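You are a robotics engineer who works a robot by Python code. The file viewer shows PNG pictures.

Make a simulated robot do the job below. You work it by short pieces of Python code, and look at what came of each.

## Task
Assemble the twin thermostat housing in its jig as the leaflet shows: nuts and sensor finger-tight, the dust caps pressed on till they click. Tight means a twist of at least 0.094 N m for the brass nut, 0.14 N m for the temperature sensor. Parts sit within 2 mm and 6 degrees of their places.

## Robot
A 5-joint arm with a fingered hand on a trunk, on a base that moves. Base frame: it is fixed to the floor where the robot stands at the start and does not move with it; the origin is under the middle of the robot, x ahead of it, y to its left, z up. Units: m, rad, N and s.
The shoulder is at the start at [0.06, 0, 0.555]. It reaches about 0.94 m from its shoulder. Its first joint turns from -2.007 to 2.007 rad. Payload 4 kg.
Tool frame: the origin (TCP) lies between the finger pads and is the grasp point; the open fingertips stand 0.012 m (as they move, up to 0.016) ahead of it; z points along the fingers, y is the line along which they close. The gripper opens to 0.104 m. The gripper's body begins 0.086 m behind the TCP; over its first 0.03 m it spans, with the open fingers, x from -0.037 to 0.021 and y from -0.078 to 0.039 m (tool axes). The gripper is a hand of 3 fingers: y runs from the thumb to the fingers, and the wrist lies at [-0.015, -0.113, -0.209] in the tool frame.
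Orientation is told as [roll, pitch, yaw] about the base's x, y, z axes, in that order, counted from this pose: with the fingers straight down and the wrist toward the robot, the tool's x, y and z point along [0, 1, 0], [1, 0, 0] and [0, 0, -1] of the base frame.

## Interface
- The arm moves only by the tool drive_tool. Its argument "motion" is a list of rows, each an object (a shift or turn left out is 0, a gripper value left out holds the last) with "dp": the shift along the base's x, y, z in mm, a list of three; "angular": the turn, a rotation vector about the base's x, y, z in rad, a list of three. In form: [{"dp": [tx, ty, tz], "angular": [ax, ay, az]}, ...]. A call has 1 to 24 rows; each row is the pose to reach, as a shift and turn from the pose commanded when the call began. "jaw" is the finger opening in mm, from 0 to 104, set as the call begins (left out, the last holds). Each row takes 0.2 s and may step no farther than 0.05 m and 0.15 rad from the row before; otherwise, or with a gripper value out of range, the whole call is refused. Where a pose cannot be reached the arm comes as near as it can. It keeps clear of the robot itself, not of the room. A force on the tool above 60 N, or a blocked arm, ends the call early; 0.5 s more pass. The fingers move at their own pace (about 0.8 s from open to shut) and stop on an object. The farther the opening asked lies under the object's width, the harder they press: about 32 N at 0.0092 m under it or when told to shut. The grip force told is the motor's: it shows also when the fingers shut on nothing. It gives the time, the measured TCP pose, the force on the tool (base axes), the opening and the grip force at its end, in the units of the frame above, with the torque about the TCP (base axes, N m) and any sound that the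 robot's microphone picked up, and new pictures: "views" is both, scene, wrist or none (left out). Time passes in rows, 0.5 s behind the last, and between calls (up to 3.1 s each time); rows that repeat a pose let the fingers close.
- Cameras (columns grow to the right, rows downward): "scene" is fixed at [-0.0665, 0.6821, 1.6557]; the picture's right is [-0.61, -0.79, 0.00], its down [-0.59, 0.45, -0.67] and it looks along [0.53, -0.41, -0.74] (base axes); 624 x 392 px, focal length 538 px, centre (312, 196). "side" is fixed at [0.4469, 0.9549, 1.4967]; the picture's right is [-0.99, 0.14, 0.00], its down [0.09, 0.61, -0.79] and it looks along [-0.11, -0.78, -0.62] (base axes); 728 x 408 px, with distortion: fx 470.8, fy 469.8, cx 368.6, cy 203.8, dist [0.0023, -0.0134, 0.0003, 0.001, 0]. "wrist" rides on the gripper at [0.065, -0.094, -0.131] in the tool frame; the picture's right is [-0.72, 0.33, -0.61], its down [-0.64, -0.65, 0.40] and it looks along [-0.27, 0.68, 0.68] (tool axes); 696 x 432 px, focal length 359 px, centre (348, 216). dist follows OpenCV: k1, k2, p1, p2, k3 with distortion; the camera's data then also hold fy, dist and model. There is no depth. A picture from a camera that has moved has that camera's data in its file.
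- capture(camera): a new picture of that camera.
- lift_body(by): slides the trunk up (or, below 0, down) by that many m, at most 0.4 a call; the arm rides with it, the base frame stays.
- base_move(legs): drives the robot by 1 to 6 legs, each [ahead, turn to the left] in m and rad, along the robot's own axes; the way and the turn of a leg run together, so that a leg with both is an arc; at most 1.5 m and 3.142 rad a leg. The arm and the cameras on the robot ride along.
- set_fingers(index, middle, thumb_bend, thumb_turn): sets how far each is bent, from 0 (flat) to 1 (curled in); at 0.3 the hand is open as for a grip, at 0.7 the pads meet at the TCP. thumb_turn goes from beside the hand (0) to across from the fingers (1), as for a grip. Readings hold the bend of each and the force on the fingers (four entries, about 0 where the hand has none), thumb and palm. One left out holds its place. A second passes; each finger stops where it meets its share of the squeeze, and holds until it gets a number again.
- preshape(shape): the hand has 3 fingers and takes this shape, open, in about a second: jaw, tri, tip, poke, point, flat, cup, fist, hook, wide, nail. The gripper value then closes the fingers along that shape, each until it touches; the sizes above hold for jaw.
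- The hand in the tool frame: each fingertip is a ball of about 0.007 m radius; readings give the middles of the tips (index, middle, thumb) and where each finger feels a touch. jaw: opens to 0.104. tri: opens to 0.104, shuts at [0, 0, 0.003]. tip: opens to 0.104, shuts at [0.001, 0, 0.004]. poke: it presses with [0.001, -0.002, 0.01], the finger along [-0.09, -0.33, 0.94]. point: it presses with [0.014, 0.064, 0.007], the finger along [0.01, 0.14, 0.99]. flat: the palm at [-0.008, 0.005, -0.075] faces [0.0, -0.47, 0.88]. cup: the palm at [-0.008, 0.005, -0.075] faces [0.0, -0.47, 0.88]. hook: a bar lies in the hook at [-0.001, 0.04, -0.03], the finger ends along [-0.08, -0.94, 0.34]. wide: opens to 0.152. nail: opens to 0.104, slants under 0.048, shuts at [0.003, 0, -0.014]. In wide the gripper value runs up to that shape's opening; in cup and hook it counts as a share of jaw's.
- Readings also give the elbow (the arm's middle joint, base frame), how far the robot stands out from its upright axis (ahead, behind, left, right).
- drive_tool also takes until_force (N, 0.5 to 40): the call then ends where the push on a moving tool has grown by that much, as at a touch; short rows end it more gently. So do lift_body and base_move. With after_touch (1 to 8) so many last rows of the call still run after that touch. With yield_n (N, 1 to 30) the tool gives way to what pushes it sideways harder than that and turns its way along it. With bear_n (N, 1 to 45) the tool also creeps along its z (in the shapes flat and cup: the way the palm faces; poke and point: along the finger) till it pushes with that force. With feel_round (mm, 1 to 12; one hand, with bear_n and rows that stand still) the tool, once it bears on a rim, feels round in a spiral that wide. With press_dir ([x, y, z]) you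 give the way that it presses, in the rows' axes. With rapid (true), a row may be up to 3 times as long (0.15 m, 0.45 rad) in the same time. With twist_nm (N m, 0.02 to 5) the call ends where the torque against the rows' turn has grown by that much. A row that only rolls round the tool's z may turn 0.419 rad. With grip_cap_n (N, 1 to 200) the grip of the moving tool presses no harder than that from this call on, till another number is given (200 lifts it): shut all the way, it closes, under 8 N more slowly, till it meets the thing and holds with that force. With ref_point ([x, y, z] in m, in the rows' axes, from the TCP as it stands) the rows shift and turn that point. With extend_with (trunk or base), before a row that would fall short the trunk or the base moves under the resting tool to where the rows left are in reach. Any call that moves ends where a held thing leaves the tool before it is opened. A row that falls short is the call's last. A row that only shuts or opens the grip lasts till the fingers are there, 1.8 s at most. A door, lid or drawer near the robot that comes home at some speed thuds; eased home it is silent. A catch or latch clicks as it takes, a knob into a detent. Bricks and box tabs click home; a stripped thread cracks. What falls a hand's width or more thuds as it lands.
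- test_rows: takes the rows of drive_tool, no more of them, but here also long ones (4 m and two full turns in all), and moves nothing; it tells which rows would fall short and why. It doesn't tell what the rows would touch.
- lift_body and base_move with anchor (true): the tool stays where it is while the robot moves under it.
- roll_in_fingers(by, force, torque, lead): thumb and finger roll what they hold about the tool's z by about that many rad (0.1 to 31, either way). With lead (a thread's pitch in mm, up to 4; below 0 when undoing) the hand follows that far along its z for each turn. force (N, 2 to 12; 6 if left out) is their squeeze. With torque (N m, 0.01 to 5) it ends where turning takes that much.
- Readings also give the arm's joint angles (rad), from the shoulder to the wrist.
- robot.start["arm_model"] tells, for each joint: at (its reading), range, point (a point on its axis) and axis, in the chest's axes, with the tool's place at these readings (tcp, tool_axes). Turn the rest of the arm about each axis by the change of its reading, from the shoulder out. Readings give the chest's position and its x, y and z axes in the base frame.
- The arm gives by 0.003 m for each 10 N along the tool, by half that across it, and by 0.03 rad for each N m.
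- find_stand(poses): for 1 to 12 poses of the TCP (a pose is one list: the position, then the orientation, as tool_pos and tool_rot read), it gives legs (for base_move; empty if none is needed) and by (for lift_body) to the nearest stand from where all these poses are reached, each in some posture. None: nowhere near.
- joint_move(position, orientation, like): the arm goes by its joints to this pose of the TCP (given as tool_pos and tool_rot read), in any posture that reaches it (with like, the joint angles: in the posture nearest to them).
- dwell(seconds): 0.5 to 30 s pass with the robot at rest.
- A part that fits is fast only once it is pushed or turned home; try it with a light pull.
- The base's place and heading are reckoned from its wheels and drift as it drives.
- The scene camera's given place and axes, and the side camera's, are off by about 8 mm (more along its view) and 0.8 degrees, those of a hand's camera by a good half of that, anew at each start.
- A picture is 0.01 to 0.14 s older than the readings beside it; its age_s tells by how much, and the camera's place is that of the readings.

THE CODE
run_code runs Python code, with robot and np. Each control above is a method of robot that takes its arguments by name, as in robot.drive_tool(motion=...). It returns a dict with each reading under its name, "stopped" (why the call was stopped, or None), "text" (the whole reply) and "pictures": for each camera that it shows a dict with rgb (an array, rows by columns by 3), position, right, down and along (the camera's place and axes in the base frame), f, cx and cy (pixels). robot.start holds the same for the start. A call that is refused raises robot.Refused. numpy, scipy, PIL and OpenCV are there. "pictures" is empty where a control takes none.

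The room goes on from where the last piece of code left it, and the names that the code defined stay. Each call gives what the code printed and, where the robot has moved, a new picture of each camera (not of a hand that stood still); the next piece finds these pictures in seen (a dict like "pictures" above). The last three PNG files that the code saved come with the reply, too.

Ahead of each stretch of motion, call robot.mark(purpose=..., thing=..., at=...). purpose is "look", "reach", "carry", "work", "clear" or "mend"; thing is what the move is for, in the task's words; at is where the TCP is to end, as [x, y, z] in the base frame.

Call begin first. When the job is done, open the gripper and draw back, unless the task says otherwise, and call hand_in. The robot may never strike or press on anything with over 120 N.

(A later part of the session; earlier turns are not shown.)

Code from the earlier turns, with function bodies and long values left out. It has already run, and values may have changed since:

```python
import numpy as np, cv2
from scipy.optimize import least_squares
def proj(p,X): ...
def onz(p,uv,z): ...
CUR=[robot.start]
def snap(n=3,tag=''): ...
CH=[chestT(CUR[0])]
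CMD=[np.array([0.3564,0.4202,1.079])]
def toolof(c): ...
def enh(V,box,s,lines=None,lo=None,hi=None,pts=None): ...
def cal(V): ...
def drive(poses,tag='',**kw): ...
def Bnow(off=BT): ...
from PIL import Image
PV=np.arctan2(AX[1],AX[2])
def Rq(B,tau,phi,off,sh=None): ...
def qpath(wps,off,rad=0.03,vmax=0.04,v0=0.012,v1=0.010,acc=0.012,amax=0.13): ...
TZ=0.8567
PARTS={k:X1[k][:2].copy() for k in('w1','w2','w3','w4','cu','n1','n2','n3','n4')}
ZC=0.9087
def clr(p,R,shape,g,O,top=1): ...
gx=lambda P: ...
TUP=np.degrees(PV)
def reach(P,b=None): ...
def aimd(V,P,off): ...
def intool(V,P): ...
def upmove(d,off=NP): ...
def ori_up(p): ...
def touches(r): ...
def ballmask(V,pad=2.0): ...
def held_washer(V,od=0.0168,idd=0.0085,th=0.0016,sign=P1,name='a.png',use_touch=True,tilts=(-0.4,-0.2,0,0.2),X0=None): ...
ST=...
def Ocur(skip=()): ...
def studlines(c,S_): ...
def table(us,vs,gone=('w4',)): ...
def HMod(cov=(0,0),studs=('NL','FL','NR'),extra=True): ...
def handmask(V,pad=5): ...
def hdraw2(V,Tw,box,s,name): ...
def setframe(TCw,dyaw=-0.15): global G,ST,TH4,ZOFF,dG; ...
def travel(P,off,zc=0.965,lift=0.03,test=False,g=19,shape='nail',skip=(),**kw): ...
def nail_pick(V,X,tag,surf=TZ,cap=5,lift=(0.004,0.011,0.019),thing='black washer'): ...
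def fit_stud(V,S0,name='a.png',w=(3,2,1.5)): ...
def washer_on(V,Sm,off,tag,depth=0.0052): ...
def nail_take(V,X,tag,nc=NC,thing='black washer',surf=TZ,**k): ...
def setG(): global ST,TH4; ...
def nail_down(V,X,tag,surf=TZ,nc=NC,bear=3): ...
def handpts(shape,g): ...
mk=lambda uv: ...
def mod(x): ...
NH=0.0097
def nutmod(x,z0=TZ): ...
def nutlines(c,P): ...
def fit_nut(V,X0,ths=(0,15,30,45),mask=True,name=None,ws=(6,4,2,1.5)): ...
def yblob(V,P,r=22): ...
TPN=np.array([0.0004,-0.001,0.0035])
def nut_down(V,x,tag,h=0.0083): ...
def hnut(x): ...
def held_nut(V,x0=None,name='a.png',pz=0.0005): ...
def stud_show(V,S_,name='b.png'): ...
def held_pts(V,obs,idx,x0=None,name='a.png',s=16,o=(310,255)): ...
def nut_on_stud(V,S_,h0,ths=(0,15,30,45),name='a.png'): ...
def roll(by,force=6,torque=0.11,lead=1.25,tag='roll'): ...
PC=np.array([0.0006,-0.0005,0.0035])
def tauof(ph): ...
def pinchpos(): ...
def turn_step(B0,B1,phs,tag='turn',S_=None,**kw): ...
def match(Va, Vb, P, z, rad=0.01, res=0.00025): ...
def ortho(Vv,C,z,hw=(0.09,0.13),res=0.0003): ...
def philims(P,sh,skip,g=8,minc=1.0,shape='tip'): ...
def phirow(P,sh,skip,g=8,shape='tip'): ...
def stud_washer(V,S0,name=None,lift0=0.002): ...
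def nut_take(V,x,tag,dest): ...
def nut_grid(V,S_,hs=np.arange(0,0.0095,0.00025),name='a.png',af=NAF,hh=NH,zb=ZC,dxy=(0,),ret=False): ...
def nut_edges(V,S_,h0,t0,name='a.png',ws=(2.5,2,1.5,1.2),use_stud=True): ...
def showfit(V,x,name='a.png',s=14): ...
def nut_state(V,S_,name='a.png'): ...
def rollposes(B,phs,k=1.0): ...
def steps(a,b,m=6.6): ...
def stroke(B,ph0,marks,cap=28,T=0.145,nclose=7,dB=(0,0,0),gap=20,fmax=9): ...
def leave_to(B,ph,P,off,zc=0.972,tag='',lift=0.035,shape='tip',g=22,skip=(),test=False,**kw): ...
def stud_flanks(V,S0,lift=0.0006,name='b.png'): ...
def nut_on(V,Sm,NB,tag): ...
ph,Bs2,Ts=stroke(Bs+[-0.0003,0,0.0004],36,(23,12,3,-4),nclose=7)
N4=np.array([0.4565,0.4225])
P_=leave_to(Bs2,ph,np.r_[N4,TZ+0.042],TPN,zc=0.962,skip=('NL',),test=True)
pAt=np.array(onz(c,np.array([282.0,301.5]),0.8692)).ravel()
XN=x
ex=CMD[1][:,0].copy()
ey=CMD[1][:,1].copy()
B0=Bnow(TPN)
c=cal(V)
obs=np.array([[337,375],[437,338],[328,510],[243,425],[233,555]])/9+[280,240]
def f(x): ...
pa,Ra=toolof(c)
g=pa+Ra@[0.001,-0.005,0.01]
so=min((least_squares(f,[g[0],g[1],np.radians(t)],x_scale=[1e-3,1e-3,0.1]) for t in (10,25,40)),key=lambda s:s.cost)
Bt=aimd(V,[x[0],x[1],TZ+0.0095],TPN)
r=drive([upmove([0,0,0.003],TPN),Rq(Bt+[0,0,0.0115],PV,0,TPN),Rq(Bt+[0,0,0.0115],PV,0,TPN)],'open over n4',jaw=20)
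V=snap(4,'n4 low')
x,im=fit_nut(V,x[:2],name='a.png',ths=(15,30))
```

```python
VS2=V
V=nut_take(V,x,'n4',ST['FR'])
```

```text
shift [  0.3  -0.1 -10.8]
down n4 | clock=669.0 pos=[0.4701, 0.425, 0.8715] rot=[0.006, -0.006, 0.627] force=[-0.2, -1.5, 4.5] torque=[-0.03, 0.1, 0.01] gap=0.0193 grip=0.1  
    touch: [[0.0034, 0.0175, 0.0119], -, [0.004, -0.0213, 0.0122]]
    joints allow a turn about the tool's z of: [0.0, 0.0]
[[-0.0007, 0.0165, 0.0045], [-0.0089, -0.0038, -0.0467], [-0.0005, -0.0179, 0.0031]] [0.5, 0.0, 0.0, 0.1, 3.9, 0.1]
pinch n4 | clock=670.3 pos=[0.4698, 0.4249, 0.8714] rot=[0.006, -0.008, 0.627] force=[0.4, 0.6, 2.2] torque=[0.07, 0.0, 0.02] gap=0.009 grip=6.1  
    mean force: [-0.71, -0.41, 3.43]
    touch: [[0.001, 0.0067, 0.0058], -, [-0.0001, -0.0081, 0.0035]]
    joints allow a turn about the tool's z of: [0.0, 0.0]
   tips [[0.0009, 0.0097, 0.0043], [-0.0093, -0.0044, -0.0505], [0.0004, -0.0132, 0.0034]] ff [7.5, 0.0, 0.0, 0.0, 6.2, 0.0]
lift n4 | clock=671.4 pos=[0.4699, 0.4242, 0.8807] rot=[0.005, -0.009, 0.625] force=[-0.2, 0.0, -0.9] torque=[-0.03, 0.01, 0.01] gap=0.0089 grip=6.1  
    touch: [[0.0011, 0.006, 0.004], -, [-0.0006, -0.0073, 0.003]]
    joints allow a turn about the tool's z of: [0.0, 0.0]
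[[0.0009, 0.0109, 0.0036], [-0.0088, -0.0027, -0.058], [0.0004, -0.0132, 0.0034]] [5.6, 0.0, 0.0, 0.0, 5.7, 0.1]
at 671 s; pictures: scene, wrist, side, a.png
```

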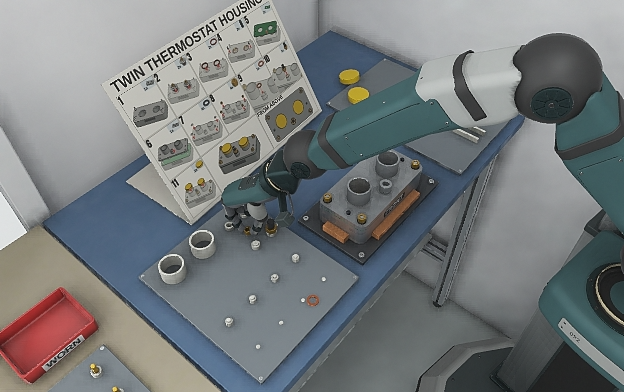

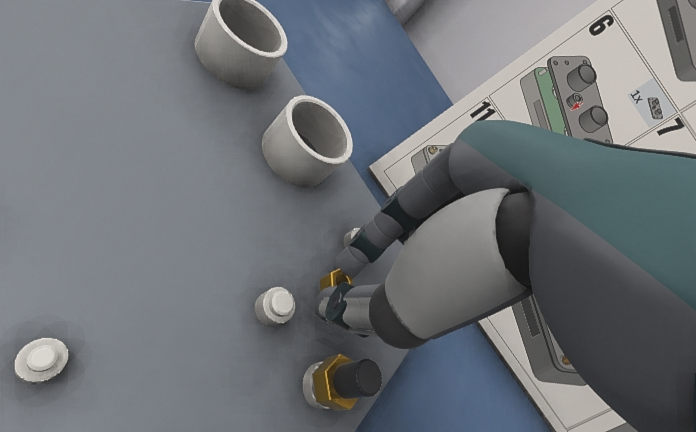

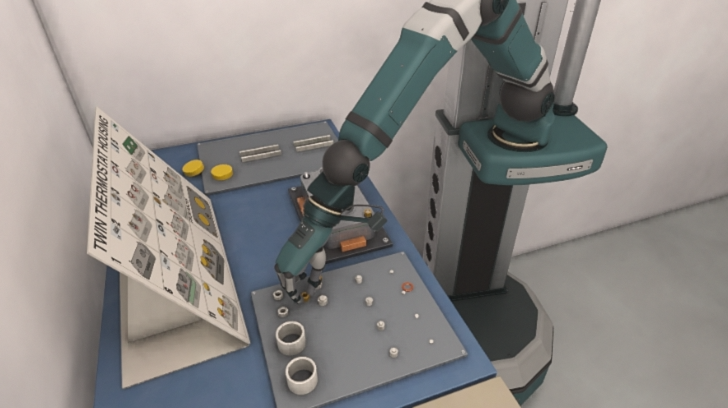

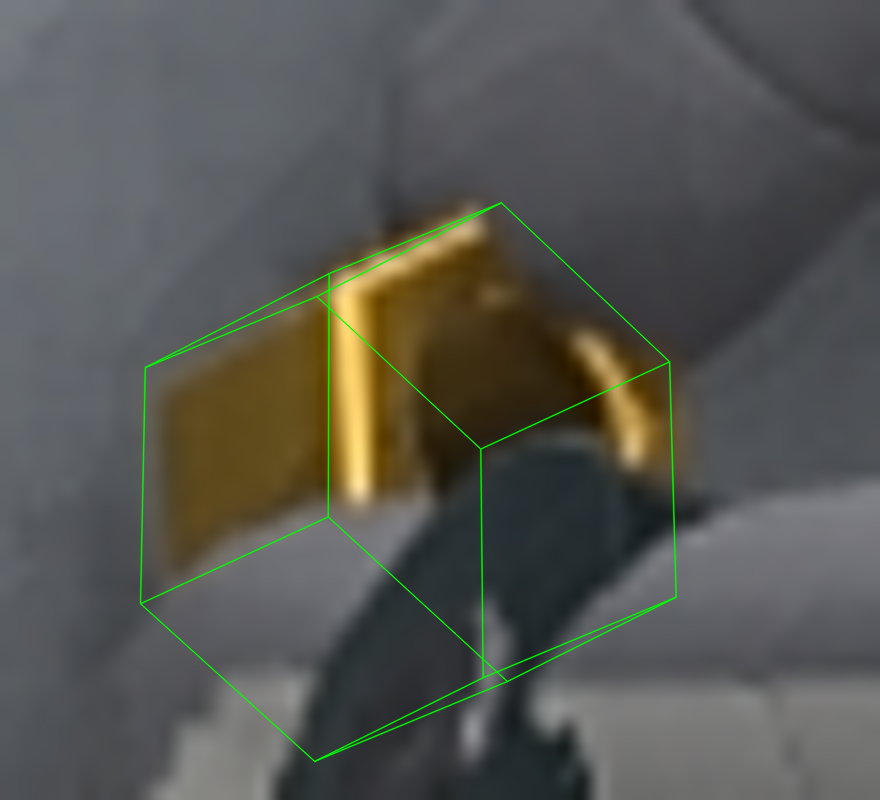

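```python
NB=np.array([0.0003,-0.0005,0.0131]); PARTS['n4']=np.array([0.,0.07]); ST['FR']=np.array([0.4648,0.1090,0.9213])
B0=Bnow(NB); Pd=ST['FR']+[0,0,0.017]
P_=qpath([(np.r_[B0[:2]+[0.002,0.001],0.925],TUP,0),(np.r_[B0[:2]+[0.002,-0.04],0.958],TUP,0),(np.r_[Pd[:2]+[0.004,0.02],0.962],TUP,0),(Pd,TUP,0)],NB,0.025,0.045,0.012,0.007)
cl=[clr(p,R,'tip',10,Ocur(('FR',))) for p,R in P_]; m=sorted([c_[0]+(i,) for i,c_ in enumerate(cl) if c_])[:3]; print(len(P_),m); assert m[0][0]>4
r=drive(P_,'n4 carry'); print(r['fingertips'],r['finger forces'])
V=snap(5,'n4 over FR'); V['ch']=CH[0]
S2=stud_flanks(V,ST['FR']); print((S2-ST['FR'])*1e3)
Image.fromarray(enh(V,(310,255,365,305),16,lo=10,hi=200)).save('a.png')
```

```text
13 [(18.2, 'tIP', 'sensor', 0), (20.9, 'ttip', 'neckR', 12), (21.8, 'ttip', 'neckR', 11)]
n4 carry | clock=674.4 pos=[0.4653, 0.1077, 0.9518] rot=[0.003, -0.011, 0.11] force=[0.0, -0.3, -0.4] torque=[0.01, 0.0, 0.01] gap=0.009 grip=5.8  
    touch: [[0.0015, 0.006, 0.0038], -, [-0.0007, -0.0071, 0.0027]]
    joints allow a turn about the tool's z of: [0.0, 0.0]
[[0.001, 0.0099, 0.0037], [-0.009, -0.0019, -0.0591], [-0.0004, -0.0132, 0.0025]] [5.8, 0.0, 0.0, 0.1, 5.8, 0.0]
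stud [0.4642 0.1092 0.9213] 0.16 31 [ 0.75 -1.15 30.19]
[-0.5922  0.1776  0.    ]
at 674 s; pictures: scene, wrist, side, b.png, a.png
```

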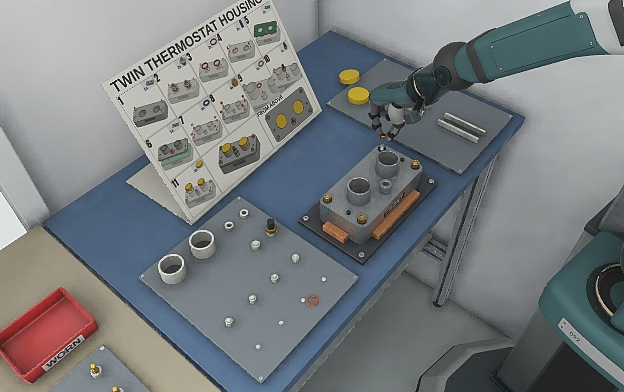

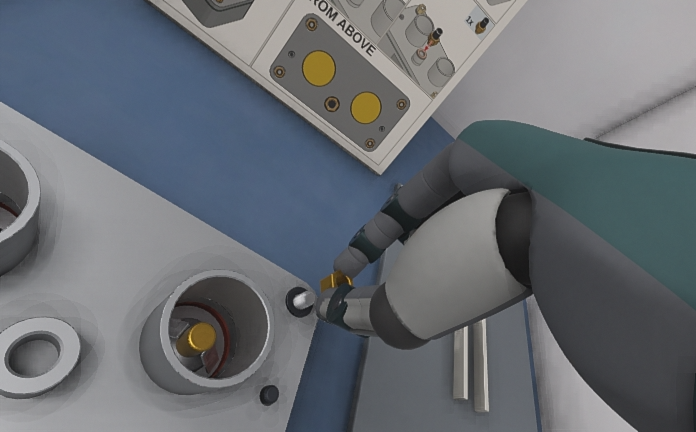

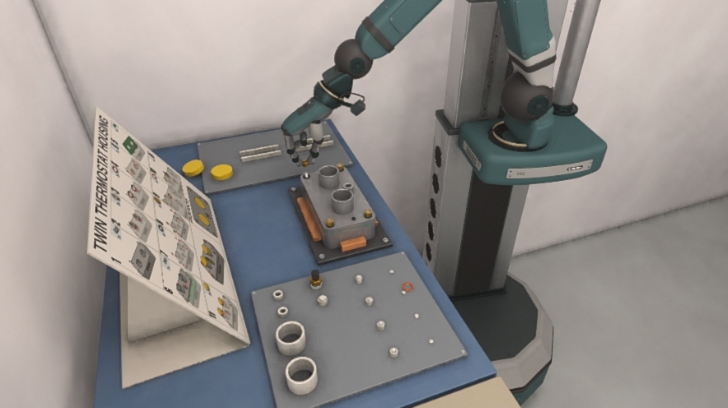

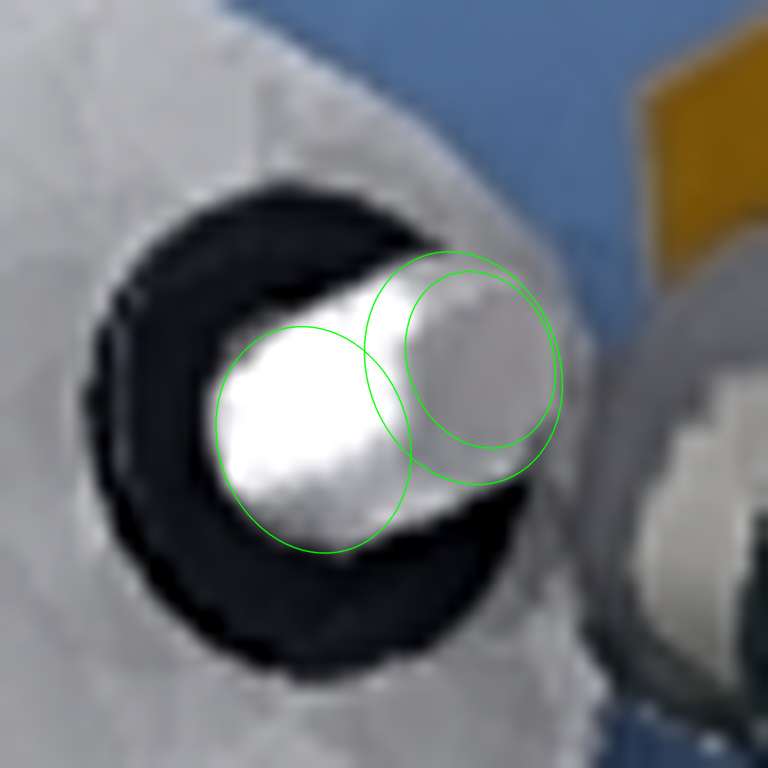

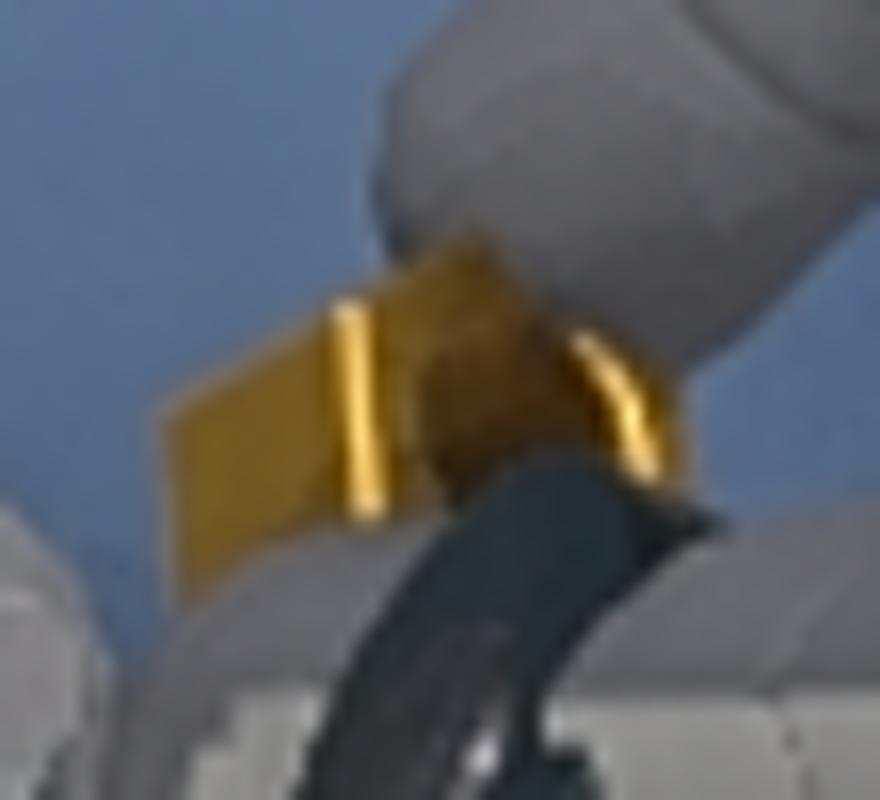

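```python
xh,NB=held_pts(V,[[337,300],[490,215],[362,545],[157,412],[180,650]],[4,5,3,10,9],x0=np.array([0.0003,-0.0006,0.0033,0,0,np.radians(88)]),name='b.png')
ex=CMD[1][:,0].copy(); ey=CMD[1][:,1].copy(); Sm=S2-0.00035*ex+0.00025*ey; ST['FR']=Sm.copy()
V=nut_on(V,Sm,NB,'n4')
```

```text
[-0.1  -0.18  3.26] [ 2.7 -2.4 88.8] [-0.2  0.3  0.5 -0.4  0.1 -0.1 -0.2  0.2 -0.2 -0.  -0.2  0.4 -0.1  0.2 -0.2  0. ] bottom [-0.5  -0.63 12.94]
shift [ -0.17   0.94 -17.25]
n4 on stud | clock=676.4 pos=[0.4653, 0.1088, 0.9288] rot=[0.005, -0.012, 0.111] force=[0.5, -0.5, 1.9] torque=[-0.02, -0.05, -0.01] gap=0.0092 grip=5.8  
    touch: [[0.0011, 0.0054, 0.0033], -, [-0.0004, -0.008, 0.0027]]
    joints allow a turn about the tool's z of: [0.0, 0.0]
[[0.001, 0.0099, 0.0037], [-0.009, -0.0019, -0.0591], [0.0003, -0.0129, 0.0037]] [6.2, 0.0, 0.1, 0.1, 5.5, 0.1]
stud top in tool [-0.64 -1.06  7.63]
at 676 s; pictures: scene, wrist, side, b.png, a.png
```

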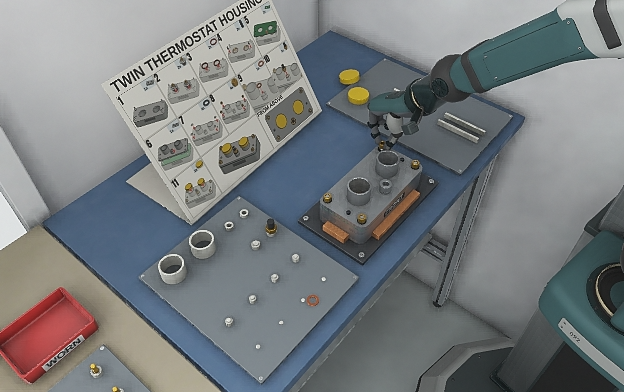

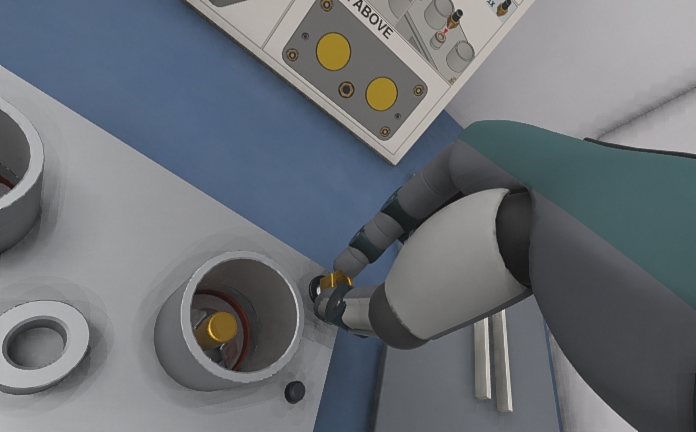

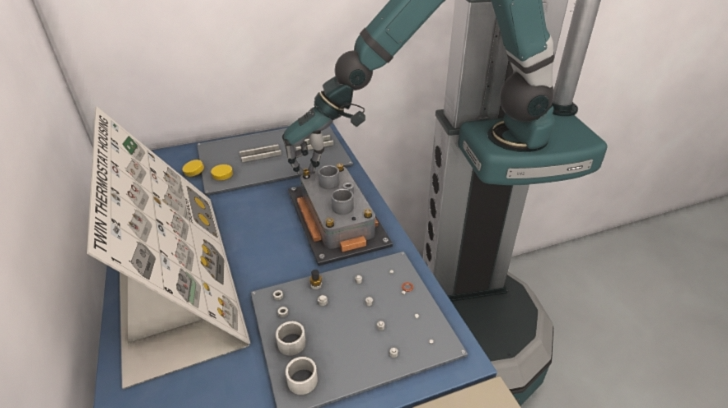

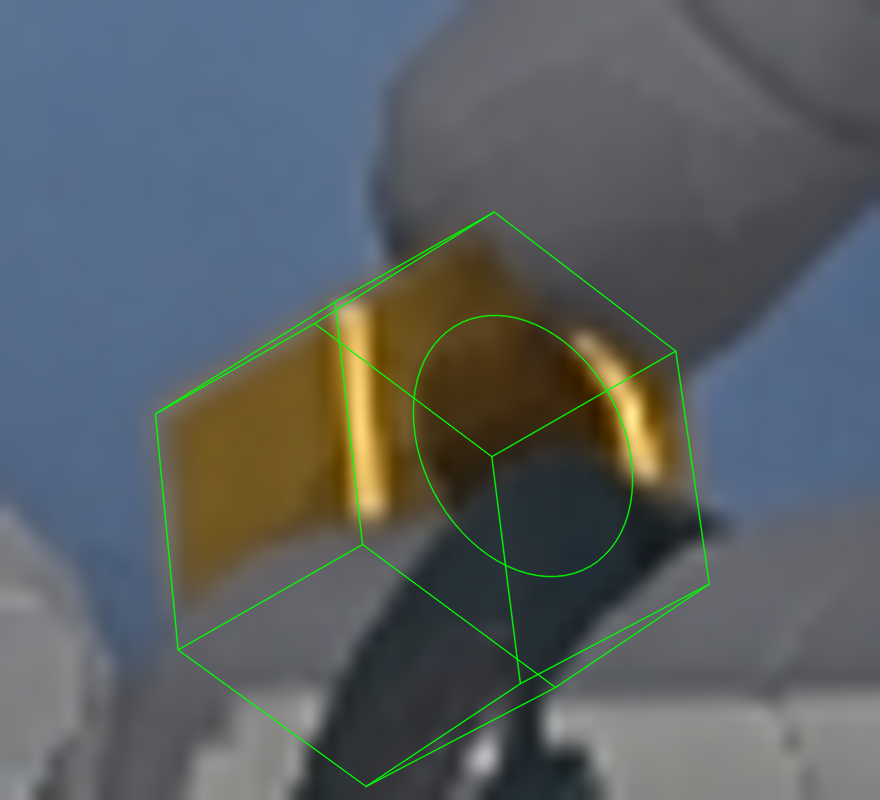

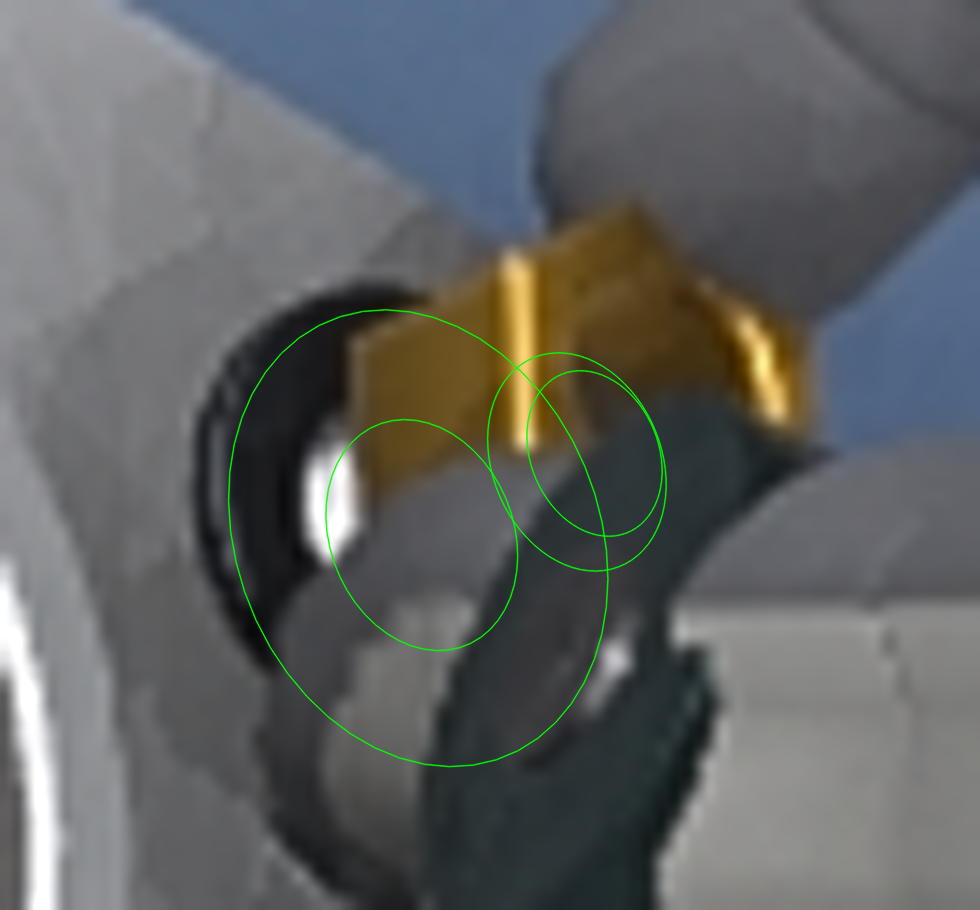

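```python
robot.mark(purpose='work',thing='brass nut',at=[float(v) for v in np.array(CUR[0]['tool_pos'])-[0,0,0.005]])
r=roll(12.5,force=7,lead=1.55)
V=snap(4,'n4 rolled'); V['ch']=CH[0]; print('stud top in tool',intool(V,Sm)); x=nut_state(V,Sm)
```

```text
roll | clock=710.4 pos=[0.465, 0.1095, 0.9249] rot=[0.005, -0.01, 0.111] force=[-0.4, -0.5, 0.4] torque=[0.0, -0.03, 0.01] gap=0.0136 grip=0.0  
    fingers rolled: 12.584
    strokes: 17
[[0.0072, 0.0131, 0.0035], [-0.0091, -0.0031, -0.051], [-0.0057, -0.0156, 0.0027]] [0.0, 0.1, 0.1, 0.0, 0.1, 0.1]
stud top in tool [-0.74 -0.27  3.25]
nut bottom 4.0 spin 36 dxy 0 0 top in tool [-0.73 -0.26  2.15]
[0.2882 0.1082] 41.9 3.96
[0.2734 0.1172] 42.2 3.96
at 710 s; pictures: scene, wrist, side, a.png
```

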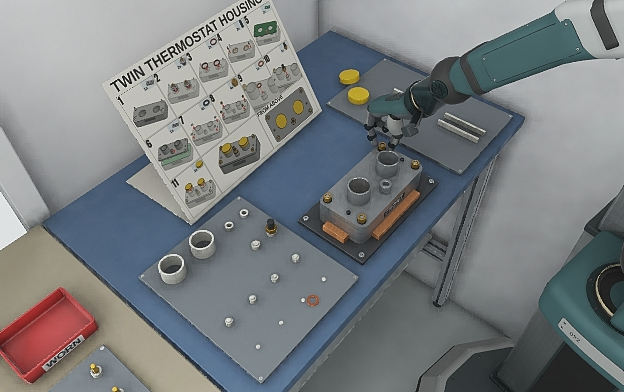

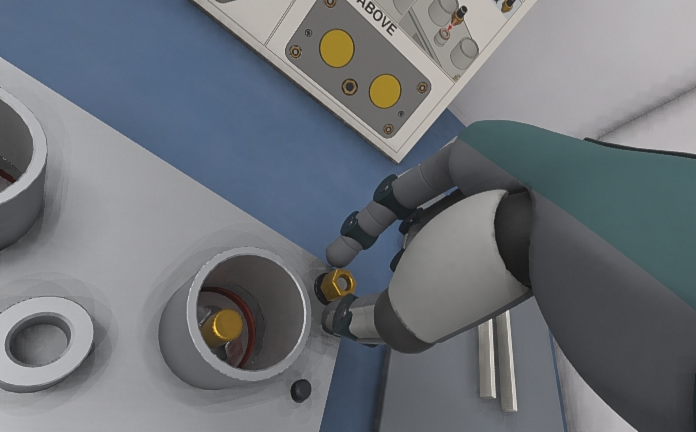

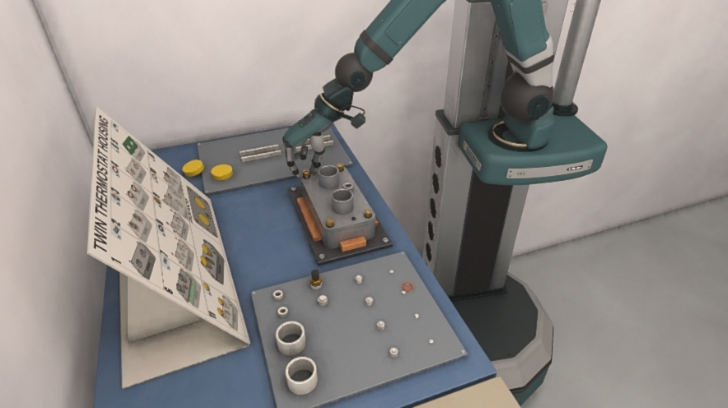

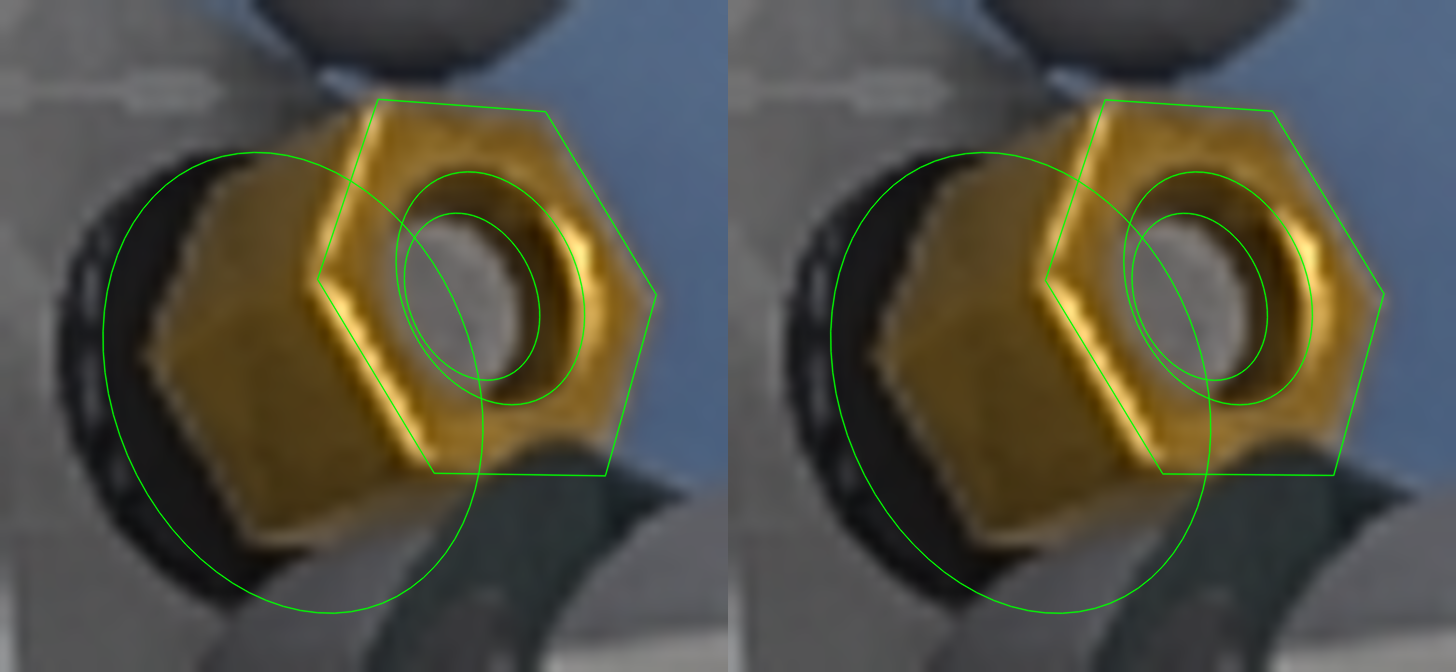

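```python
r=roll(14.0,force=10,lead=0.9)
V=snap(4,'n4 rolled'); V['ch']=CH[0]; print('stud top in tool',intool(V,Sm)); x=nut_state(V,Sm)
```

```text
roll | clock=754.0 pos=[0.4665, 0.1118, 0.9225] rot=[0.006, -0.012, 0.113] force=[1.3, -0.2, 1.6] torque=[0.01, -0.05, 0.01] gap=0.0029 grip=9.2 STOP: the wrist has no room to roll
    mean force: [0.45, 1.61, 4.21]
    touch: [[0.0014, 0.0043, 0.0052], -, [-0.0024, -0.009, 0.0019]]
    fingers rolled: 12.339
    strokes: 18
    stopped: the wrist has no room to roll
[[0.0009, 0.0046, 0.0037], [-0.0085, -0.0019, -0.0592], [-0.0022, -0.0109, 0.0021]] [9.7, 0.0, 0.0, 0.0, 7.3, 0.1]
stud top in tool [-2.56 -1.68  0.76]
nut bottom 0.5 spin 6 dxy 0 0 top in tool [-2.57 -1.7   3.16]
numpy/_core/fromnumeric.py:3860: RuntimeWarning: Mean of empty slice.
  return _methods._mean(a, axis=axis, dtype=dtype,
numpy/_core/_methods.py:144: RuntimeWarning: invalid value encountered in scalar divide
  ret = ret.dtype.type(ret / rcount)
[0. 0.] 6.0 0.5
[0. 0.] 26.0 0.5
at 754 s; pictures: scene, wrist, side, a.png
```

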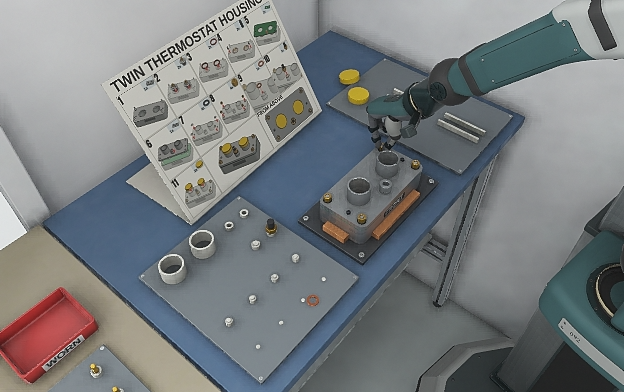

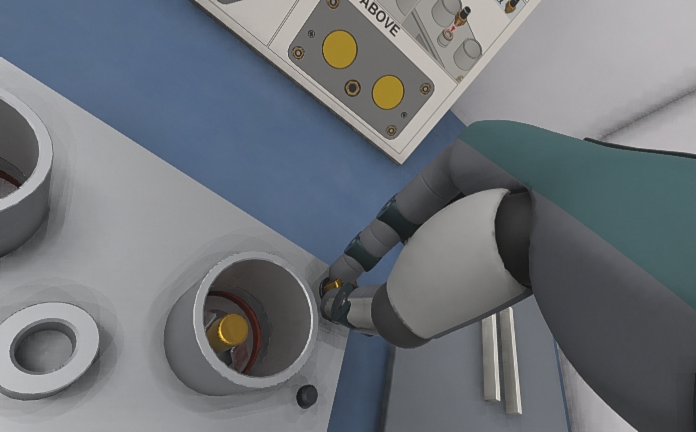

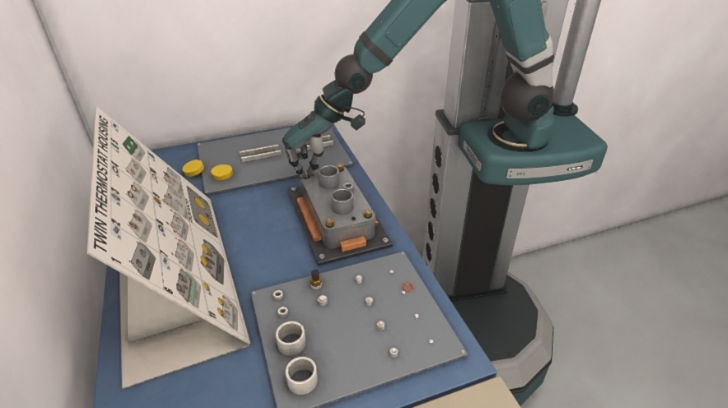

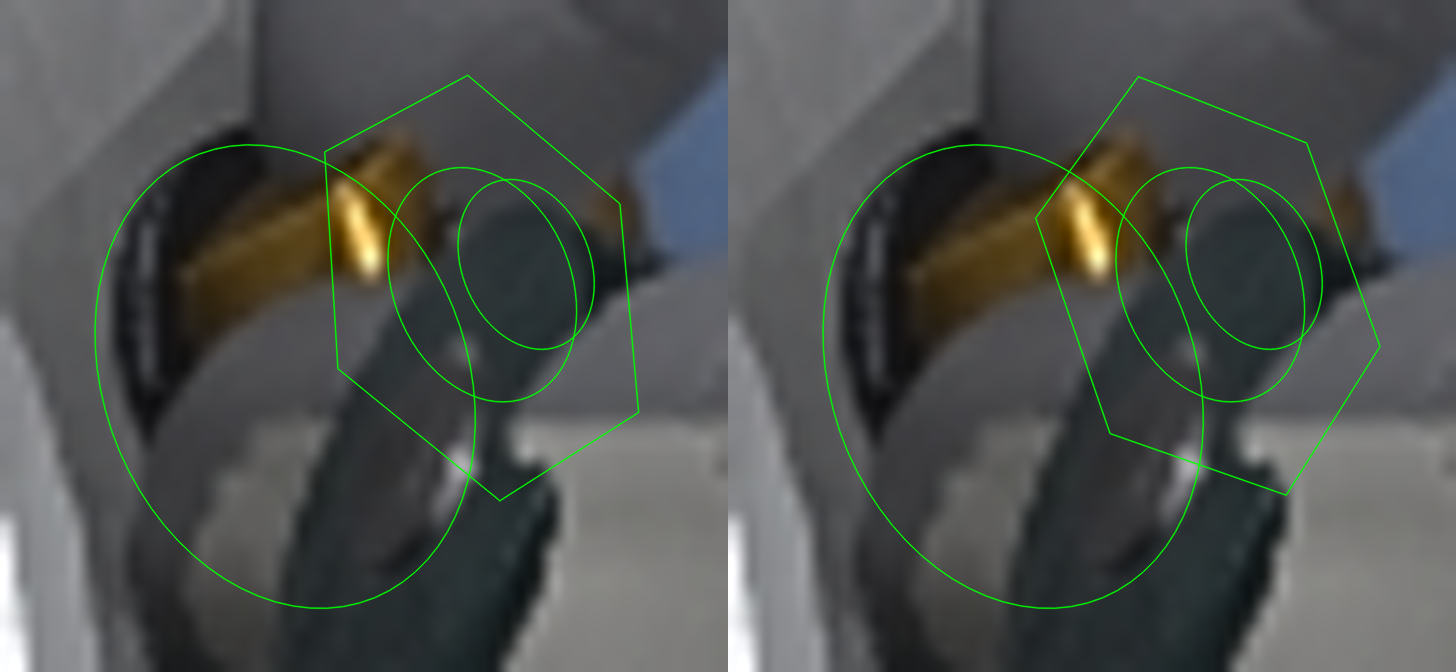

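```python
Bs=Bnow(PC); print(Bs,Sm); Bs=np.r_[Sm[:2]+[0.0003,0.0],Bs[2]+0.0016]
SL=np.radians(1.0)
r=drive([Rq(Bnow(PC)+[0,0,0.001],PV,0,PC)]+rollposes(Bs,[0,6,12]),'wind back',jaw=20,grip_cap_n=28); print(r['fingertips'][::2],r['finger forces'],pinchpos()[0])
V=snap(4,'n4 wound'); V['ch']=CH[0]; x=nut_state(V,Sm); print(intool(V,np.r_[x[:2],ZC+x[3]+NH-0.0015]))
```

```text
[0.4654 0.1124 0.9181] [0.4645 0.1089 0.9213]
wind back | clock=755.2 pos=[0.4654, 0.1073, 0.9239] rot=[-0.125, -0.032, 0.286] force=[-0.3, 0.2, 0.0] torque=[0.04, -0.01, 0.02] gap=0.0207 grip=0.0  
    joints allow a turn about the tool's z of: [0.0, 0.0]
[[0.0001, 0.018, 0.004], [0.0004, -0.0178, 0.0026]] [0.0, 0.0, 0.0, 0.0, 0.0, 0.0] [0.465  0.1073 0.9203]
nut bottom 2.0 spin 15 dxy 0 0 top in tool [ 1.35 -0.67  3.34]
[ 0.5618 -0.0988] 18.3 1.84
[ 0.5632 -0.0996] 18.5 1.84
[ 1.31 -0.21  5.03]
at 755 s; pictures: scene, wrist, side, a.png
```

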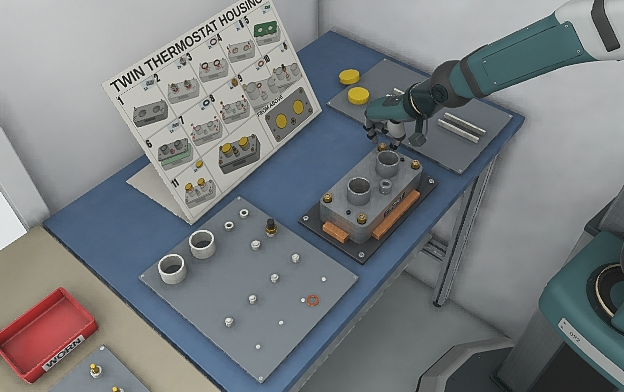

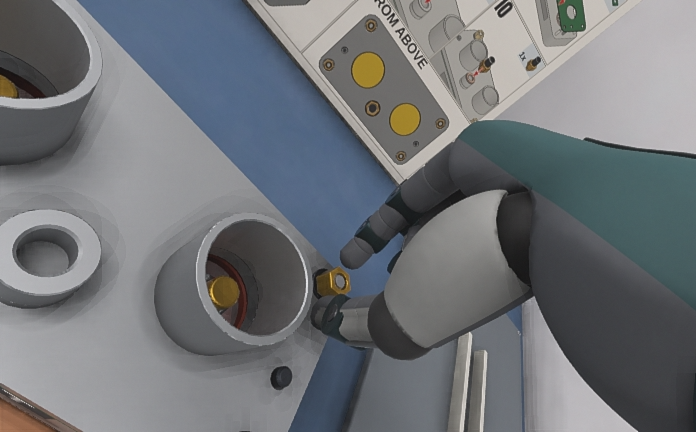

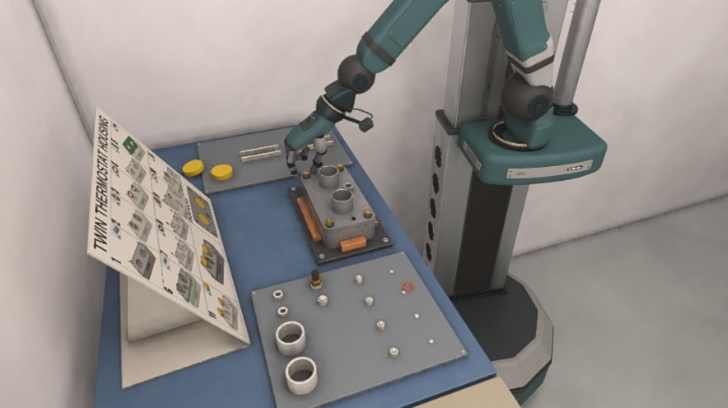

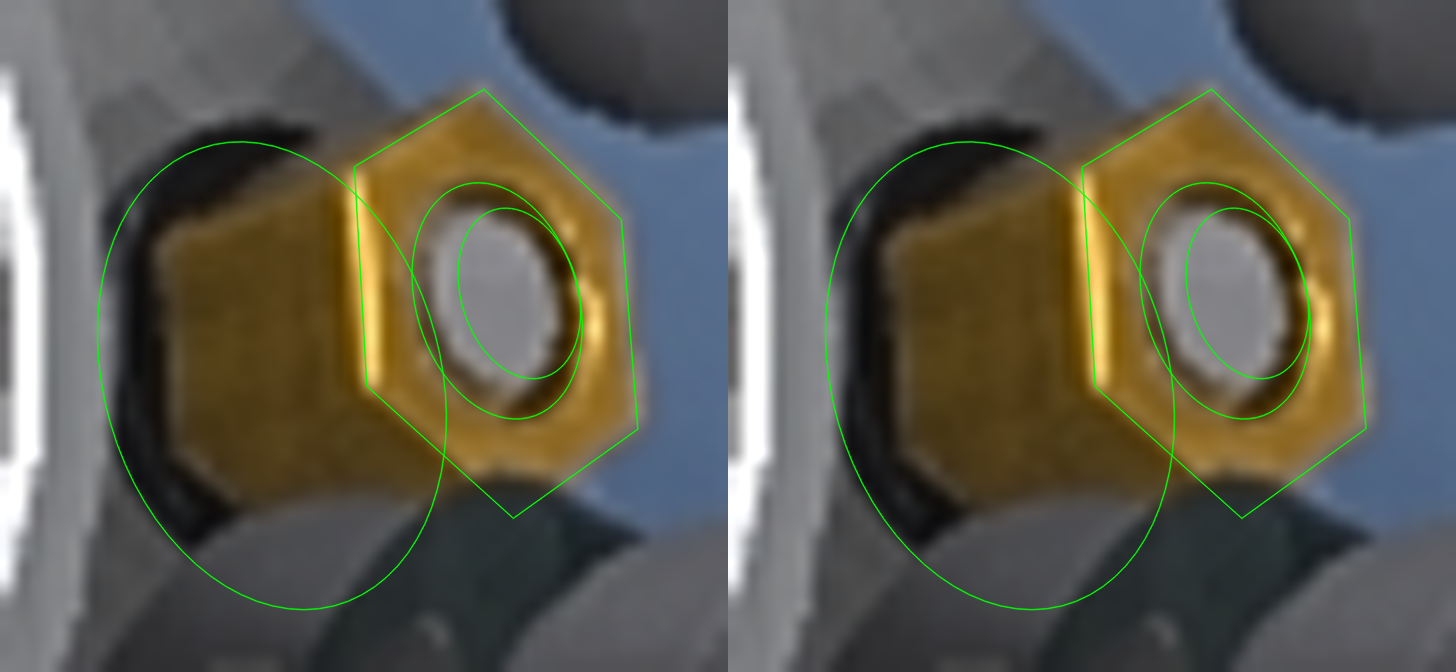

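```python
ex=CMD[1][:,0].copy(); Bs=Bs+0.0009*np.r_[ex[:2],0]+[0,0,-0.0008]; SL=np.radians(0.5)
ph,Bs2,Ts=stroke(Bs,5,(-8,-19,-28,-36,-43),nclose=7)
V=snap(4,'n4 stroke'); V['ch']=CH[0]; x=nut_state(V,Sm)
```

```text
squeeze | clock=756.8 pos=[0.4667, 0.1085, 0.9225] rot=[-0.049, -0.02, 0.183] force=[0.5, 1.4, 0.2] torque=[0.01, -0.02, -0.06] gap=0.0003 grip=27.6  
    mean force: [0.44, 0.83, 0.27]
    touch: [[0.0025, 0.0051, 0.0045], -, [-0.0006, -0.0076, 0.0021]]
    joints allow a turn about the tool's z of: [0.0, 0.0]
    [[0.0018, 0.0061, 0.0038], [-0.0017, -0.01, 0.002]] [25.8, 0.1, 0.0, 0.0, 24.4, 0.0]
turn -8 | clock=757.6 pos=[0.4666, 0.1083, 0.9222] rot=[0.092, -0.017, -0.015] force=[1.9, 5.1, 0.1] torque=[0.02, -0.03, 0.03] gap=0.0002 grip=28.0  
    touch: [[0.002, 0.0041, 0.0038], -, [-0.003, -0.007, 0.0019]]
    joints allow a turn about the tool's z of: [0.0, 0.0]
    [[0.0018, 0.0061, 0.0038], [-0.0038, -0.0094, 0.0016]] [28.2, 0.0, 0.1, 0.0, 24.1, 0.1]
turn -19 | clock=758.5 pos=[0.4648, 0.1091, 0.9228] rot=[0.217, -0.02, -0.179] force=[1.9, 4.4, 1.1] torque=[0.01, -0.03, -0.07] gap=0.0001 grip=28.0  
    touch: [[0.0003, 0.0043, 0.0053], -, [-0.005, -0.0055, 0.0014]]
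    joints allow a turn about the tool's z of: [0.0, 0.0]
    [[0.0011, 0.004, 0.0038], [-0.0058, -0.0066, 0.0013]] [29.8, 0.0, 0.0, 0.1, 24.4, 0.0]
open | clock=760.2 pos=[0.4653, 0.1072, 0.923] rot=[0.217, -0.02, -0.181] force=[0.3, 0.1, 1.3] torque=[0.01, 0.02, 0.01] gap=0.0242 grip=0.0  
    mean force: [0.01, 1.45, 0.31]
    touch: [-, -, [-0.006, -0.0191, 0.0109]]
    joints allow a turn about the tool's z of: [0.0, 0.0]
T [-0.06, 0.03, -0.07]
nut bottom 1.75 spin 18 dxy 0 0 top in tool [ 0.72 -0.65  2.18]
[-0.1064 -0.695 ] 25.5 1.56
[-0.1434 -0.6644] 25.9 1.62
at 760 s; pictures: scene, wrist, side, a.png
```

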